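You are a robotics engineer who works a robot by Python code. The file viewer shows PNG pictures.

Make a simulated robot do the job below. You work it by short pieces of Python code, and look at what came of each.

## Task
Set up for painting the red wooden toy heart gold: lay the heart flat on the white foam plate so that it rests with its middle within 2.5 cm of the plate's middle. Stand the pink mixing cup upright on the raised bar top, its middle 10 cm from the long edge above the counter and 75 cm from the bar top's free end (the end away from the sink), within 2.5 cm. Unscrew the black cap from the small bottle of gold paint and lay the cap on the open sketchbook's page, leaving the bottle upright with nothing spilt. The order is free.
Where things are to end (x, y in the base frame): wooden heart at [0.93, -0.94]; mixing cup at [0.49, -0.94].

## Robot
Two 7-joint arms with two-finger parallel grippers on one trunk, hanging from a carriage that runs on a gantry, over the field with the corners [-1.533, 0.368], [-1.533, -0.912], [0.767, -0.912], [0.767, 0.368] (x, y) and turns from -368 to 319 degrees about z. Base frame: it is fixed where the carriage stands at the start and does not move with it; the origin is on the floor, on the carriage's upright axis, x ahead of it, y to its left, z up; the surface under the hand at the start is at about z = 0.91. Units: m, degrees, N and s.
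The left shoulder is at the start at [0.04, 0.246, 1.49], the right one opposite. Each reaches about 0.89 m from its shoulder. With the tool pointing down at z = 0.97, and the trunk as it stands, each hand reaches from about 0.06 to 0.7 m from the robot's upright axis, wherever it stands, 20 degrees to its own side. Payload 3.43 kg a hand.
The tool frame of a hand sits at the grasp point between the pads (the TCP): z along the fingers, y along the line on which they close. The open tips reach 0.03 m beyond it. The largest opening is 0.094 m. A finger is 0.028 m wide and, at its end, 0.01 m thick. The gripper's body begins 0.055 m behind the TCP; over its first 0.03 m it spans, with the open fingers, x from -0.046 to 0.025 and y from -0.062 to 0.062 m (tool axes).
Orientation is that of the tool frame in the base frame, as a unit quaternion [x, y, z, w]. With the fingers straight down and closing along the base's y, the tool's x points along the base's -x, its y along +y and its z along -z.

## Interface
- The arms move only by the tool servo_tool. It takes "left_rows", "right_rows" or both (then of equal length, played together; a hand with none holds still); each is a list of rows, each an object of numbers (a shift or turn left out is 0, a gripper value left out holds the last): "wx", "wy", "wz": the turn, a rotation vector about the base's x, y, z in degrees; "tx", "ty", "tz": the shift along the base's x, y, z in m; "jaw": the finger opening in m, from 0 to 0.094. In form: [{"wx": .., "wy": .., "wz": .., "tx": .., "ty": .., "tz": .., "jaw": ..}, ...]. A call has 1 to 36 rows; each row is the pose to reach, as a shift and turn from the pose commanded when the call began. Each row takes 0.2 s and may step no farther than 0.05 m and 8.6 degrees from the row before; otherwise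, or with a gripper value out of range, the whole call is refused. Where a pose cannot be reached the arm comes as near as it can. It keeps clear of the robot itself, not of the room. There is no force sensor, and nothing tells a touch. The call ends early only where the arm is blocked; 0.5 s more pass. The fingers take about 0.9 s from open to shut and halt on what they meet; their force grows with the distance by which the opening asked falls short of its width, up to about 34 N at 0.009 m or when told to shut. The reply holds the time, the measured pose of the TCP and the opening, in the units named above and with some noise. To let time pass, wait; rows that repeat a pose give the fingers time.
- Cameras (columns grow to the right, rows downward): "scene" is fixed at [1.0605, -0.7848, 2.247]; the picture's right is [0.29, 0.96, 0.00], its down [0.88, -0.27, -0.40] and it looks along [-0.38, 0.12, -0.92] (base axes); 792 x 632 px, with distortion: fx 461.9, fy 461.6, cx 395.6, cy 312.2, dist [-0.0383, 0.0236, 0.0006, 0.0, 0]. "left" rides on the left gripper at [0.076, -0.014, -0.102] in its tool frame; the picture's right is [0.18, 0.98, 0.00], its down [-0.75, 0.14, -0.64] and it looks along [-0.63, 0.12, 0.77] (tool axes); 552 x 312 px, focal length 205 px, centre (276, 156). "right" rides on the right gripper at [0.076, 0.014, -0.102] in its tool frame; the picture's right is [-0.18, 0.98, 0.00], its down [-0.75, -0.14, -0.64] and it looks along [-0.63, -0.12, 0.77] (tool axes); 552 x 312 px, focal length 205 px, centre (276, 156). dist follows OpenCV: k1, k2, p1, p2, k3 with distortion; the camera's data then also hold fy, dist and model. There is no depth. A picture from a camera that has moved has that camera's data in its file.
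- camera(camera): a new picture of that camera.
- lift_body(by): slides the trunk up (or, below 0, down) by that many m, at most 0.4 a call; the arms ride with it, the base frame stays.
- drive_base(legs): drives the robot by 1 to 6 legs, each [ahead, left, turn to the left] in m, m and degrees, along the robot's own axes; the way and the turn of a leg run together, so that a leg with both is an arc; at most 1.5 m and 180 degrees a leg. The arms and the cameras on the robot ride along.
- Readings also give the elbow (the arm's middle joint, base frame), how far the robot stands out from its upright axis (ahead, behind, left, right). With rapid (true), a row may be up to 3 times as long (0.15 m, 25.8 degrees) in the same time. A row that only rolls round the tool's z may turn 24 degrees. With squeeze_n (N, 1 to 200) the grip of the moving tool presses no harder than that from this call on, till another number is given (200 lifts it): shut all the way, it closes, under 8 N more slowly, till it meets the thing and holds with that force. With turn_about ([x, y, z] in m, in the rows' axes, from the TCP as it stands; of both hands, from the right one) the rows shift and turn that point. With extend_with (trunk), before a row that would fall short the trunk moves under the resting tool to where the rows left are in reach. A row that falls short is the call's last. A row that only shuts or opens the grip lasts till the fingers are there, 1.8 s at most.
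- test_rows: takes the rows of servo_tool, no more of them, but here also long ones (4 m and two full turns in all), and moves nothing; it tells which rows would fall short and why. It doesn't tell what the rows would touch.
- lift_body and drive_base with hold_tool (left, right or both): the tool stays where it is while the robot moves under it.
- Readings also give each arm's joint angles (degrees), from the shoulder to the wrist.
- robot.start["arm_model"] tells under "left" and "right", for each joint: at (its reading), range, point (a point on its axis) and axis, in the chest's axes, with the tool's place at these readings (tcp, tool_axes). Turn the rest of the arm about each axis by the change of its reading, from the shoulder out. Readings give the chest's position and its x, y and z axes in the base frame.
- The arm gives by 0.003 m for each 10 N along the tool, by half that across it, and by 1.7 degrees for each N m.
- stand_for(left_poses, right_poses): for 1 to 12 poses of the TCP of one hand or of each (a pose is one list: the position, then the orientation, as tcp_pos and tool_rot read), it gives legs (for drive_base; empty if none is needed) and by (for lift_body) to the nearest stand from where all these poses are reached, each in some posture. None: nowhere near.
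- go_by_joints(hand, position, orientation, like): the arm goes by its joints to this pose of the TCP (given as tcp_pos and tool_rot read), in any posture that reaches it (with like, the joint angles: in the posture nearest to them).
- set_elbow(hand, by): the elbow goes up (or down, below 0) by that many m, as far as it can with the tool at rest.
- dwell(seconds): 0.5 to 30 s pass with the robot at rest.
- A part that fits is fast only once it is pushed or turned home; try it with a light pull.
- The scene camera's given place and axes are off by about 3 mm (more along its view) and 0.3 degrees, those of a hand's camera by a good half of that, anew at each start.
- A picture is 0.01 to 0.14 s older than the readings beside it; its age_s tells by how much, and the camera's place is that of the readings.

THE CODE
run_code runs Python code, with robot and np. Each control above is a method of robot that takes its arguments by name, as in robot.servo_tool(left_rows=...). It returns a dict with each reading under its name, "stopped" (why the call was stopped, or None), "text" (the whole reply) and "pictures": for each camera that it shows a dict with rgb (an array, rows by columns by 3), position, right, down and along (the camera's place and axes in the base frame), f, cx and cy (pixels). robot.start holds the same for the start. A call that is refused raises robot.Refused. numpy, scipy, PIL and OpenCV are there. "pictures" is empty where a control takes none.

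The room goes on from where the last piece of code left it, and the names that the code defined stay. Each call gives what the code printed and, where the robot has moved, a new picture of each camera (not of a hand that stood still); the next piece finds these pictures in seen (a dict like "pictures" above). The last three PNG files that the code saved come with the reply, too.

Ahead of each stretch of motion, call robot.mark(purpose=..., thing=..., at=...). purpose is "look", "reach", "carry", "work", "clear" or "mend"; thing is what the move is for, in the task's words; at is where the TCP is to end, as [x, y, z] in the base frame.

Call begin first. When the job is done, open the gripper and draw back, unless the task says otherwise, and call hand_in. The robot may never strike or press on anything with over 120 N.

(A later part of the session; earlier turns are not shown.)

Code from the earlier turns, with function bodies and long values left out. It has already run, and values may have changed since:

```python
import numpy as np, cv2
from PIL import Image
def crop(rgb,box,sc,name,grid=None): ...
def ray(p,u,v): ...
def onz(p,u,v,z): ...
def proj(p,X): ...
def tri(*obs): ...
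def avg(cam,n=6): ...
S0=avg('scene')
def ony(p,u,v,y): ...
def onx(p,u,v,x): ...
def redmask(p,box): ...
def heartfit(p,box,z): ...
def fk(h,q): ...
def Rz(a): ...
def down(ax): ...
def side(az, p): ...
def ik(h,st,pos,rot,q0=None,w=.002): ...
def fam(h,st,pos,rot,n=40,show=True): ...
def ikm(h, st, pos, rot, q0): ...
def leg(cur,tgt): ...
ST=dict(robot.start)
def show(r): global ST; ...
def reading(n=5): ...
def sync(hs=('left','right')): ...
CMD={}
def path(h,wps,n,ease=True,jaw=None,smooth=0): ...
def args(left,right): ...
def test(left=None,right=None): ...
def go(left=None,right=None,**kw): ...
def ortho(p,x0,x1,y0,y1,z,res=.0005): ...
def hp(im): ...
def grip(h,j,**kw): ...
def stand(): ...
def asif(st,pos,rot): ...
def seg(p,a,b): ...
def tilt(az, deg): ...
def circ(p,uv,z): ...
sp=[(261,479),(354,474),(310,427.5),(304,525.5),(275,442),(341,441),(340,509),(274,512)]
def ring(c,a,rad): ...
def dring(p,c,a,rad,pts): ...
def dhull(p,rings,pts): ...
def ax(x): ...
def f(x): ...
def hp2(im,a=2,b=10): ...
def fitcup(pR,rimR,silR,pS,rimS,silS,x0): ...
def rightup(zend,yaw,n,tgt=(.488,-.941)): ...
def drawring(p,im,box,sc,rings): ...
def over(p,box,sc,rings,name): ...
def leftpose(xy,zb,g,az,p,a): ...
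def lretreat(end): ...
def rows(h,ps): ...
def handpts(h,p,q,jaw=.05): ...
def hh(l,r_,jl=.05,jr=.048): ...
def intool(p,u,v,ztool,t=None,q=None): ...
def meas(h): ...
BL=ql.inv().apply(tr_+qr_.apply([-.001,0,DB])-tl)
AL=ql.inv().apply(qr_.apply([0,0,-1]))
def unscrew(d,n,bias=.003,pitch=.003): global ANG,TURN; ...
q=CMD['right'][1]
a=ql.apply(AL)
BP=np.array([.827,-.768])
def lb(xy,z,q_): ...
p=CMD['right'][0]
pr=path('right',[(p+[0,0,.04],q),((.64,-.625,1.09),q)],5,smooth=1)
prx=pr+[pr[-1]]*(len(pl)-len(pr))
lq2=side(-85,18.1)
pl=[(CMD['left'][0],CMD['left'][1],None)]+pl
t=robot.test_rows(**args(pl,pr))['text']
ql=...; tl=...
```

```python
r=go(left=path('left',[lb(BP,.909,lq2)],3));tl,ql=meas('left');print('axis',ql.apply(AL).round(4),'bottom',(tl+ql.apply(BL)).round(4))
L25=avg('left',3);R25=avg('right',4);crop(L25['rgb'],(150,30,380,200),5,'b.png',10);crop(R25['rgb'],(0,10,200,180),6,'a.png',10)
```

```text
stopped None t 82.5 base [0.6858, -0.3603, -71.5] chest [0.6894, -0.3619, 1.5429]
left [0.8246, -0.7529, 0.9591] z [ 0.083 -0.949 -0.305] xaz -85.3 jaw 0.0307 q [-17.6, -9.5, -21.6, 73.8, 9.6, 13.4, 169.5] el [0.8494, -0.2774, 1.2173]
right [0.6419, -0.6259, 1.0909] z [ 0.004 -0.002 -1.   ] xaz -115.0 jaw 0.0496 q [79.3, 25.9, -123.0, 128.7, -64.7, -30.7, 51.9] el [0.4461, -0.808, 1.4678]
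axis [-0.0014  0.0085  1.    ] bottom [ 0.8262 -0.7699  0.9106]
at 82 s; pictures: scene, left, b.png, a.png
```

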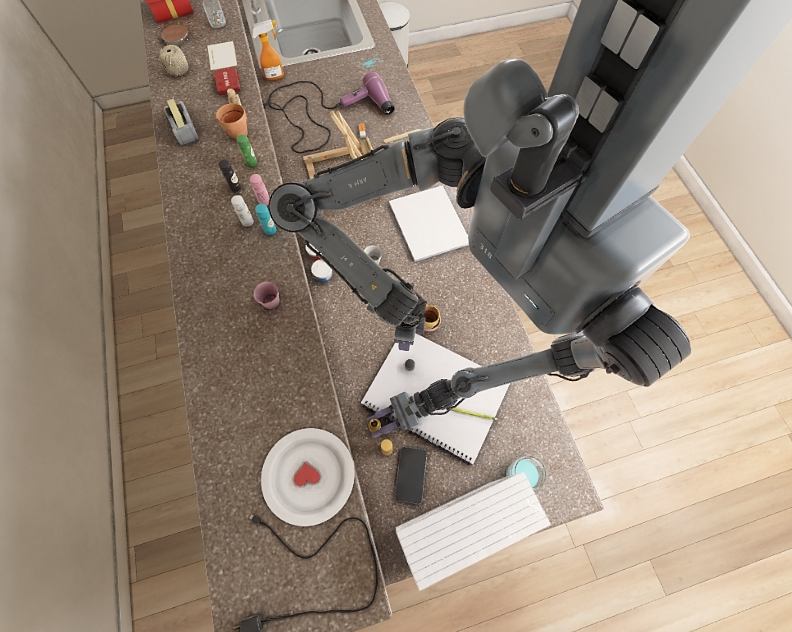

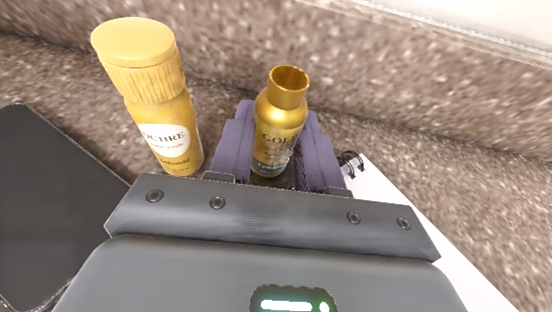

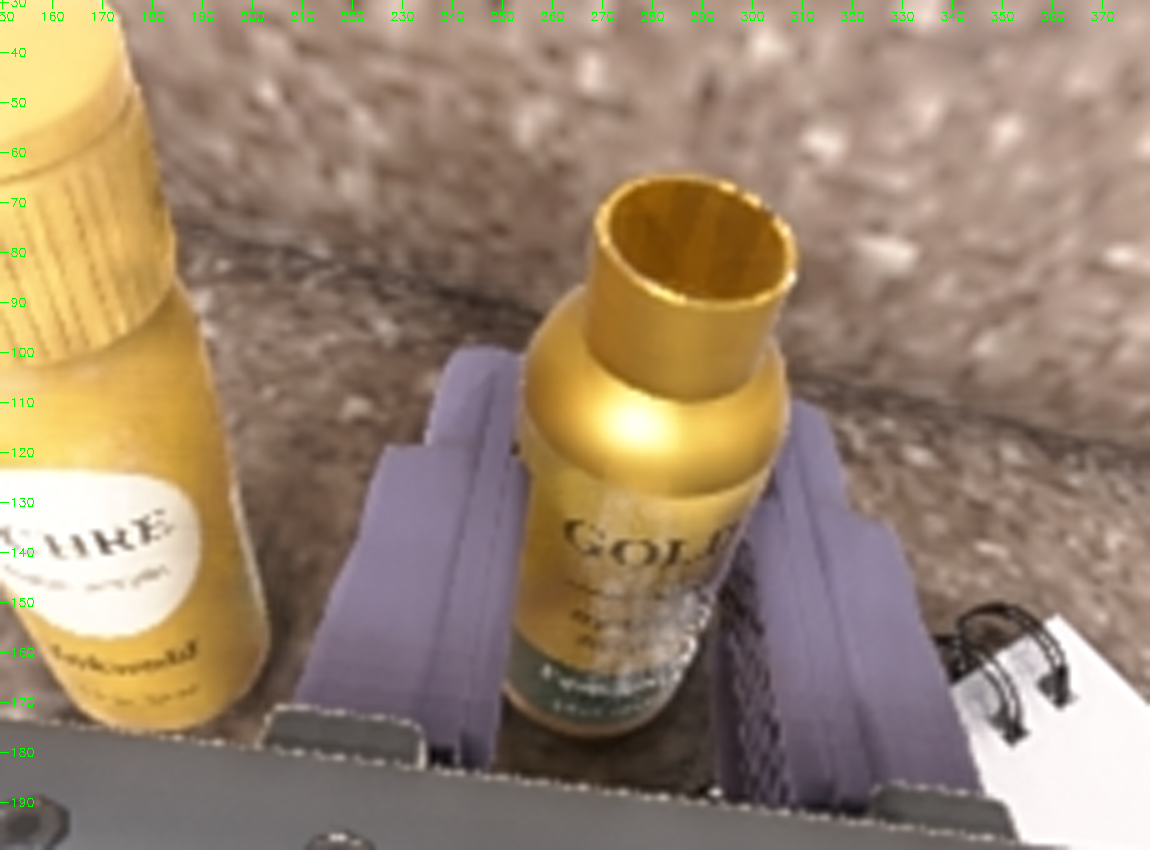

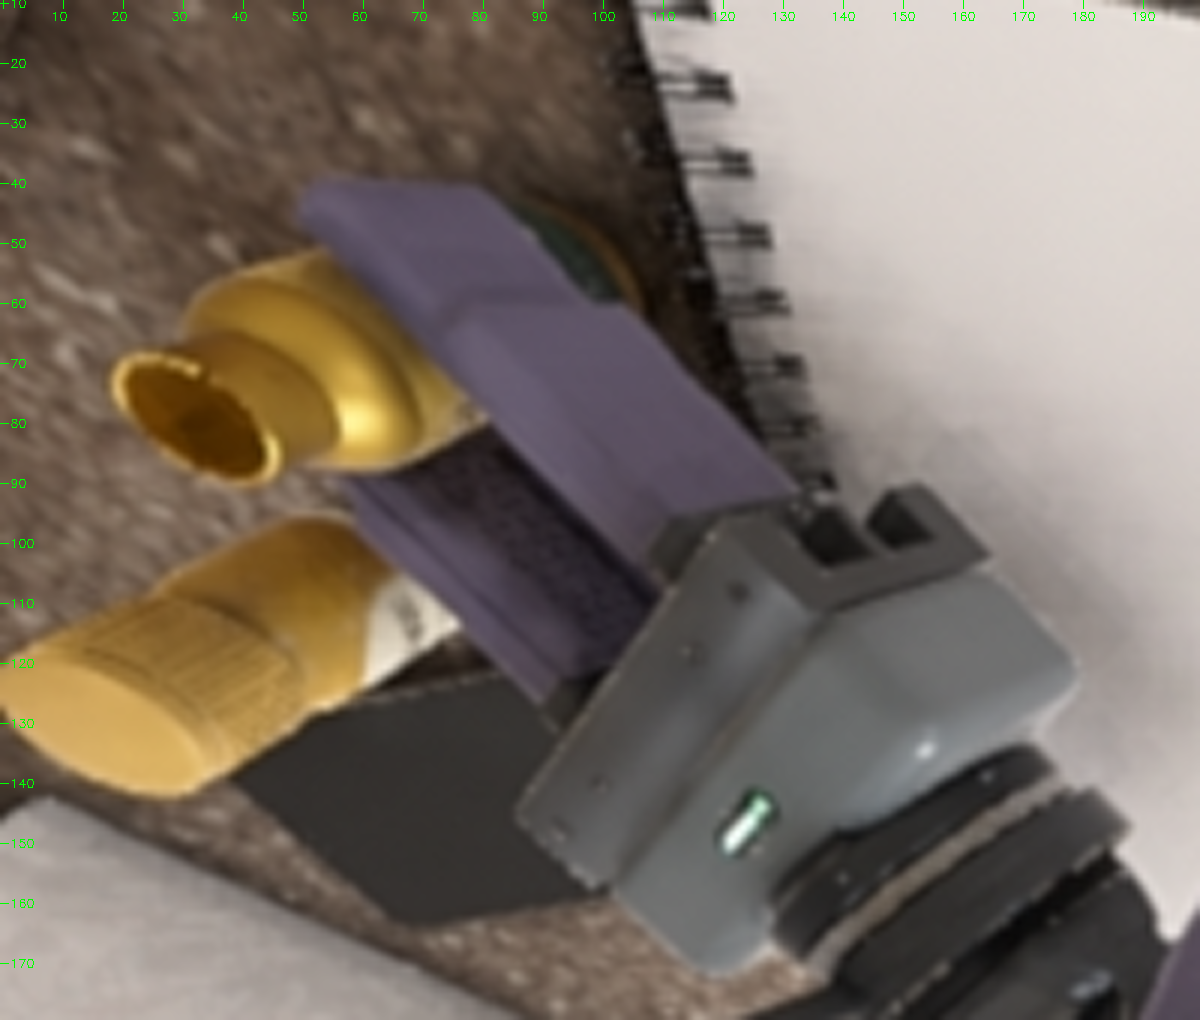

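```python
robot.mark(purpose='clear',thing='bottle of gold paint',at=[.83,-.64,1.04])
r=grip('left',.045)
L26=avg('left',3);crop(L26['rgb'],(150,30,380,200),5,'b.png',10)
p,q_=CMD['left']
pl=path('left',[(p-q_.apply([0,0,.055]),q_),((.83,-.63,1.045),side(-92,18))],8,smooth=1)
print([a[0].round(3).tolist() for a in pl]);print(robot.test_rows(**args(pl,None))['text'])
print([round(hh(a,meas('right'),.045,.05),3) for a in pl])
```

```text
stopped None t 83.2 base [0.6858, -0.3603, -71.5] chest [0.6894, -0.3618, 1.5428]
left [0.8235, -0.7516, 0.9568] z [ 0.086 -0.946 -0.311] xaz -85.4 jaw 0.0448 q [-17.7, -9.5, -21.6, 74.0, 9.8, 12.8, 169.3] el [0.8508, -0.2726, 1.2166]
right [0.6419, -0.6258, 1.0909] z [ 0.004 -0.002 -1.   ] xaz -115.0 jaw 0.0496 q [79.3, 25.9, -123.0, 128.7, -64.8, -30.7, 51.9] el [0.4461, -0.808, 1.4678]
[[0.824, -0.737, 0.962], [0.823, -0.72, 0.968], [0.822, -0.701, 0.977], [0.823, -0.684, 0.99], [0.825, -0.668, 1.006], [0.827, -0.653, 1.021], [0.829, -0.641, 1.034], [0.83, -0.63, 1.045]]
every row is in reach
[np.float64(0.086), np.float64(0.089), np.float64(0.088), np.float64(0.09), np.float64(0.09), np.float64(0.092), np.float64(0.098), np.float64(0.105)]
at 83 s; pictures: scene, left, b.png
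```

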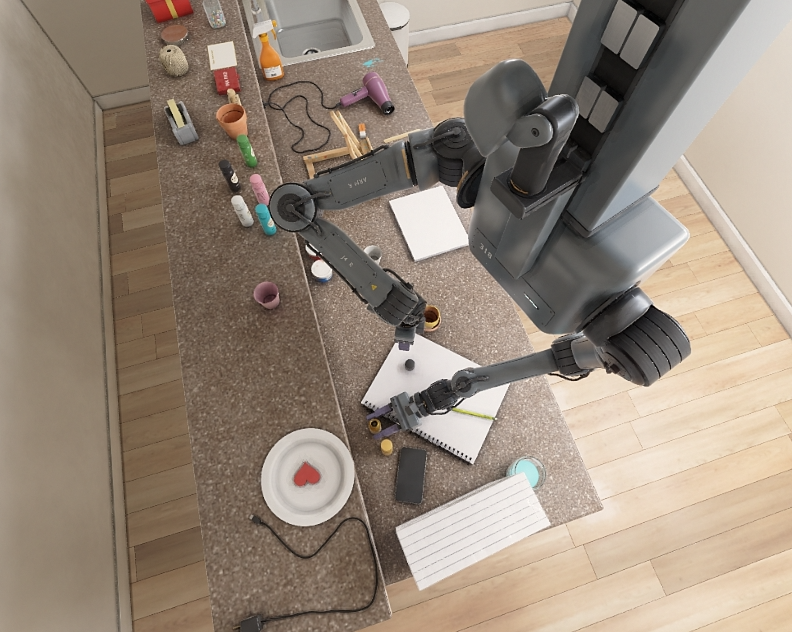

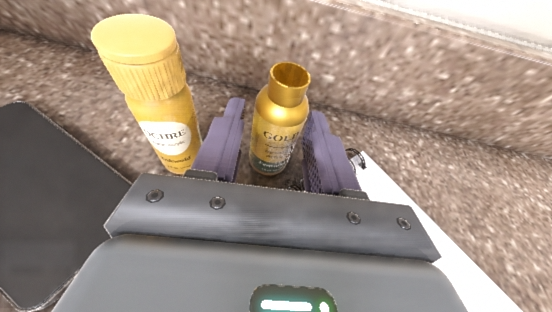

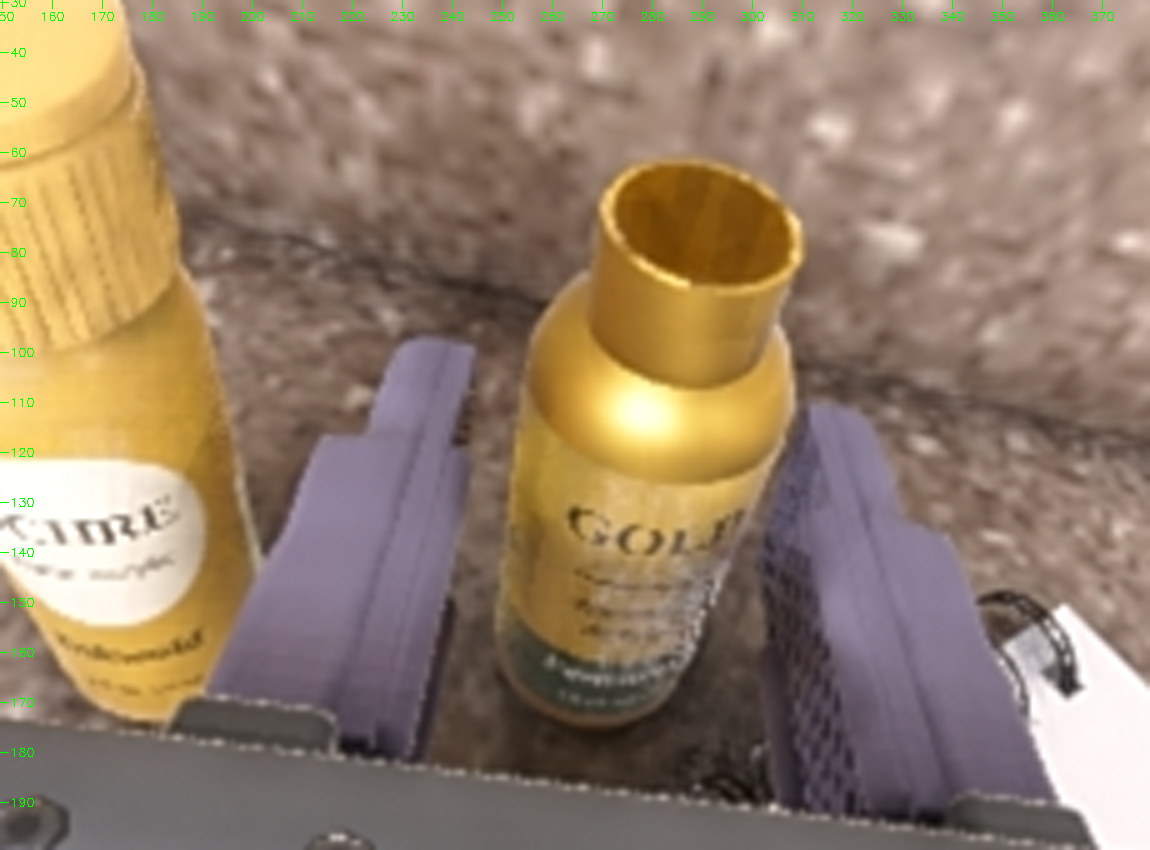

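```python
pl=[(a,b,.045 if i<4 else .094) for i,(a,b,_) in enumerate(pl)]
pr=path('right',[((.625,-.625,1.12),CMD['right'][1])],8,jaw=.094)
t=robot.test_rows(**args(pl,pr))['text'];print(t)
r=go(left=pl,right=pr)
SF=avg('scene',6);LF=avg('left',3);RF=avg('right',3)
c=redmask(SF,(288,456,326,492));W=np.array([onz(SF,u,v,1.191)[:2] for u,v in c]);M=cv2.moments((W*1000).astype(np.float32))
print('heart',np.array([M['m10'],M['m01']])/M['m00']/1000,'plate',circ(SF,sp,1.2))
cupc=circ(SF,[(253,292),(265,281),(277,291),(265,302.5)],1.233);print('cup',cupc,'edge y',onz(S0,310,287,1.183).round(3),'free end x',onz(S0,391,616,1.183).round(3))
crop(SF['rgb'],(235,260,525,540),4,'a.png',20)
d=np.abs(cv2.GaussianBlur(SF['rgb'].astype(np.float32),(0,0),.8)/SF['rgb'][:,:150].mean()*S0['rgb'][:,:150].mean()-cv2.GaussianBlur(S0['rgb'].astype(np.float32),(0,0),.8)).max(2)
Image.fromarray(np.clip(d*3,0,255).astype(np.uint8)).save('b.png')
```

```text
every row is in reach
stopped None t 85.4 base [0.6858, -0.3603, -71.5] chest [0.6893, -0.3618, 1.5432]
left [0.828, -0.63, 1.0433] z [-0.028 -0.951 -0.309] xaz -91.4 jaw 0.0941 q [-43.2, -2.8, -17.9, 106.5, -3.5, 5.3, 163.7] el [0.8468, -0.1306, 1.2769]
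right [0.626, -0.6254, 1.1211] z [ 0.003 -0.001 -1.   ] xaz -115.2 jaw 0.0937 q [83.0, 29.0, -122.0, 134.8, -67.5, -29.0, 54.9] el [0.4319, -0.8112, 1.4909]
heart [ 0.93034629 -0.94840863] plate (array([ 0.9307, -0.9442]), np.float64(0.2007), np.float64(0.00107))
cup (array([ 0.4887, -0.9458]), np.float64(0.0591), np.float64(5e-05)) edge y [ 0.481 -0.84   1.183] free end x [ 1.236 -0.848  1.183]
at 85 s; pictures: scene, right, left, a.png, b.png
```

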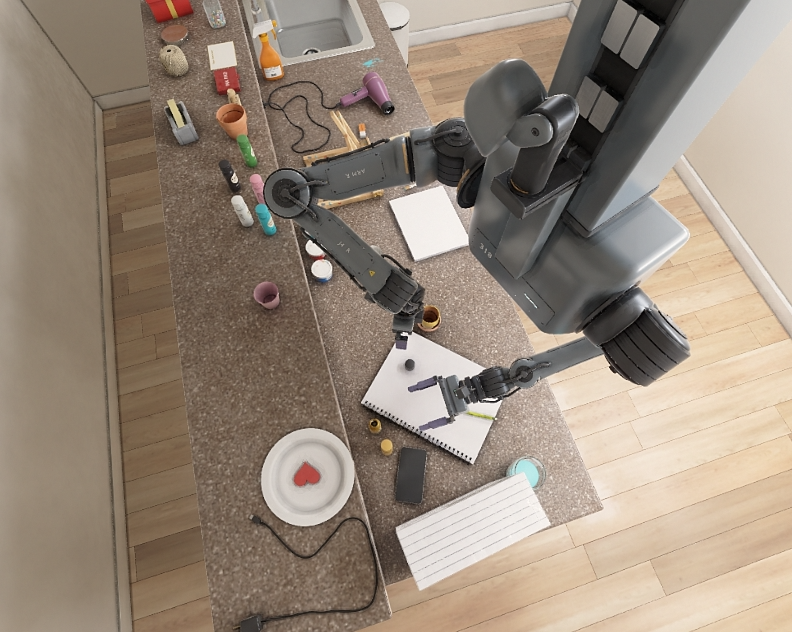

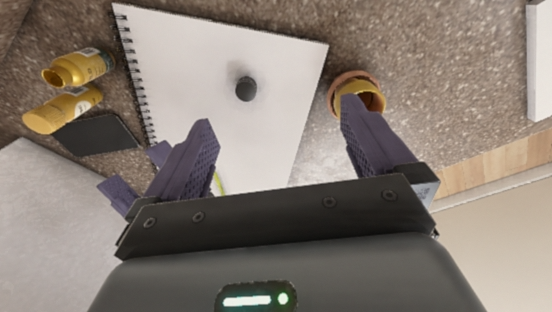

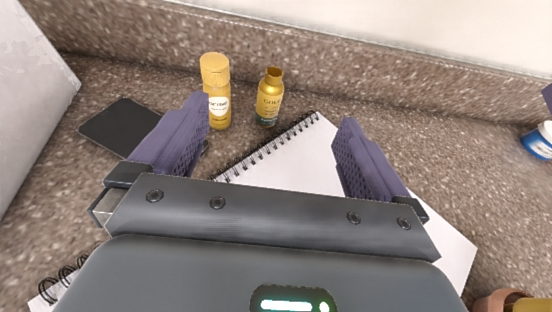

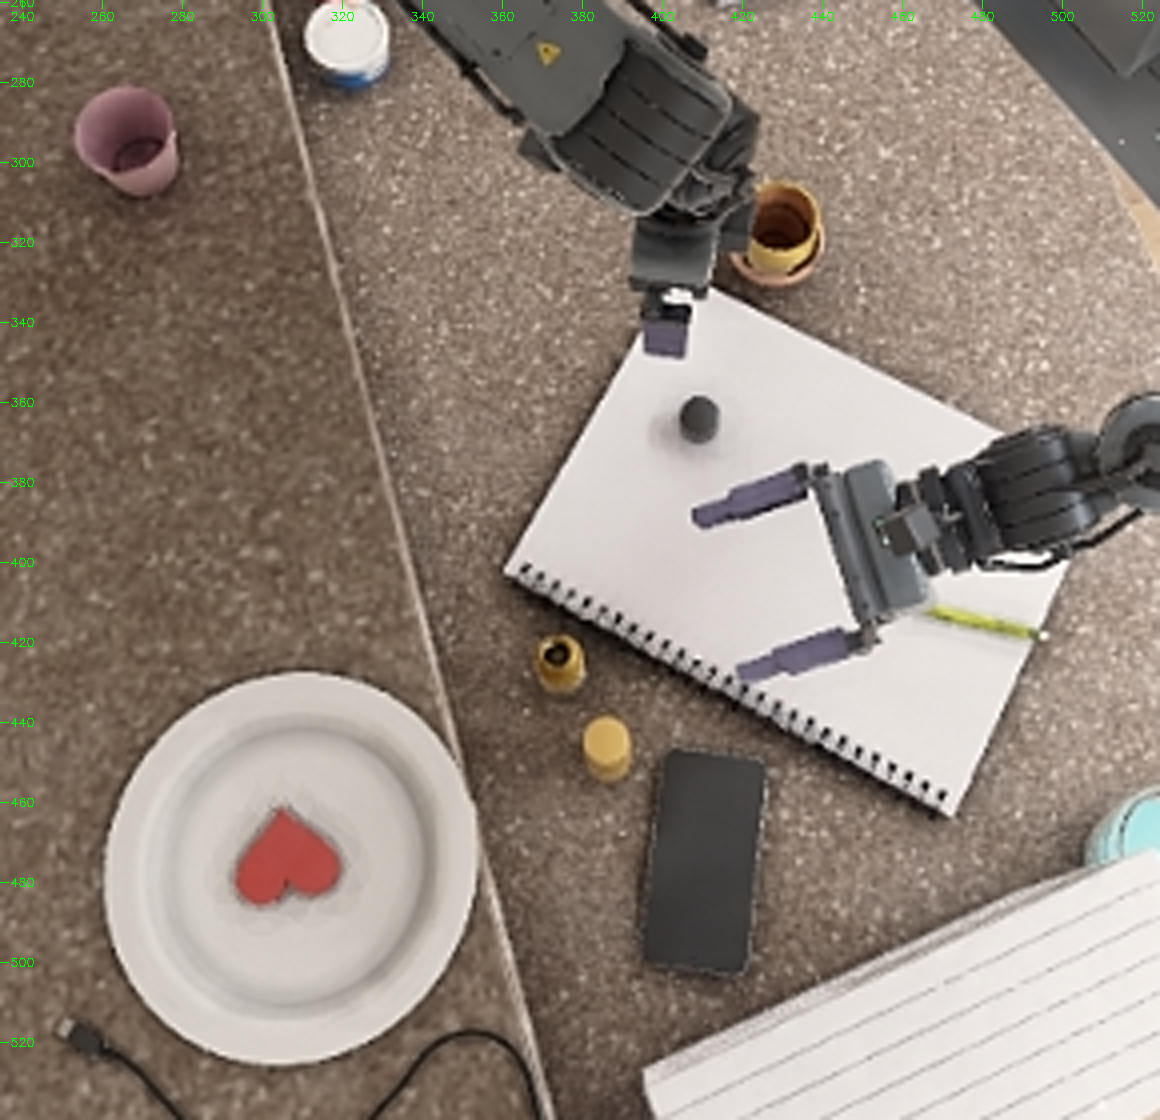

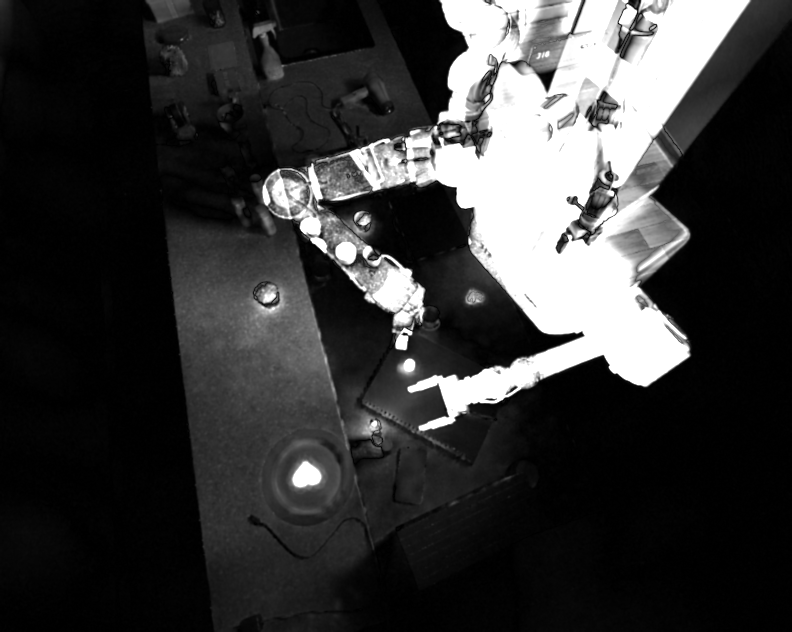

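Request:
hand_in()

```text
Handed in.
```

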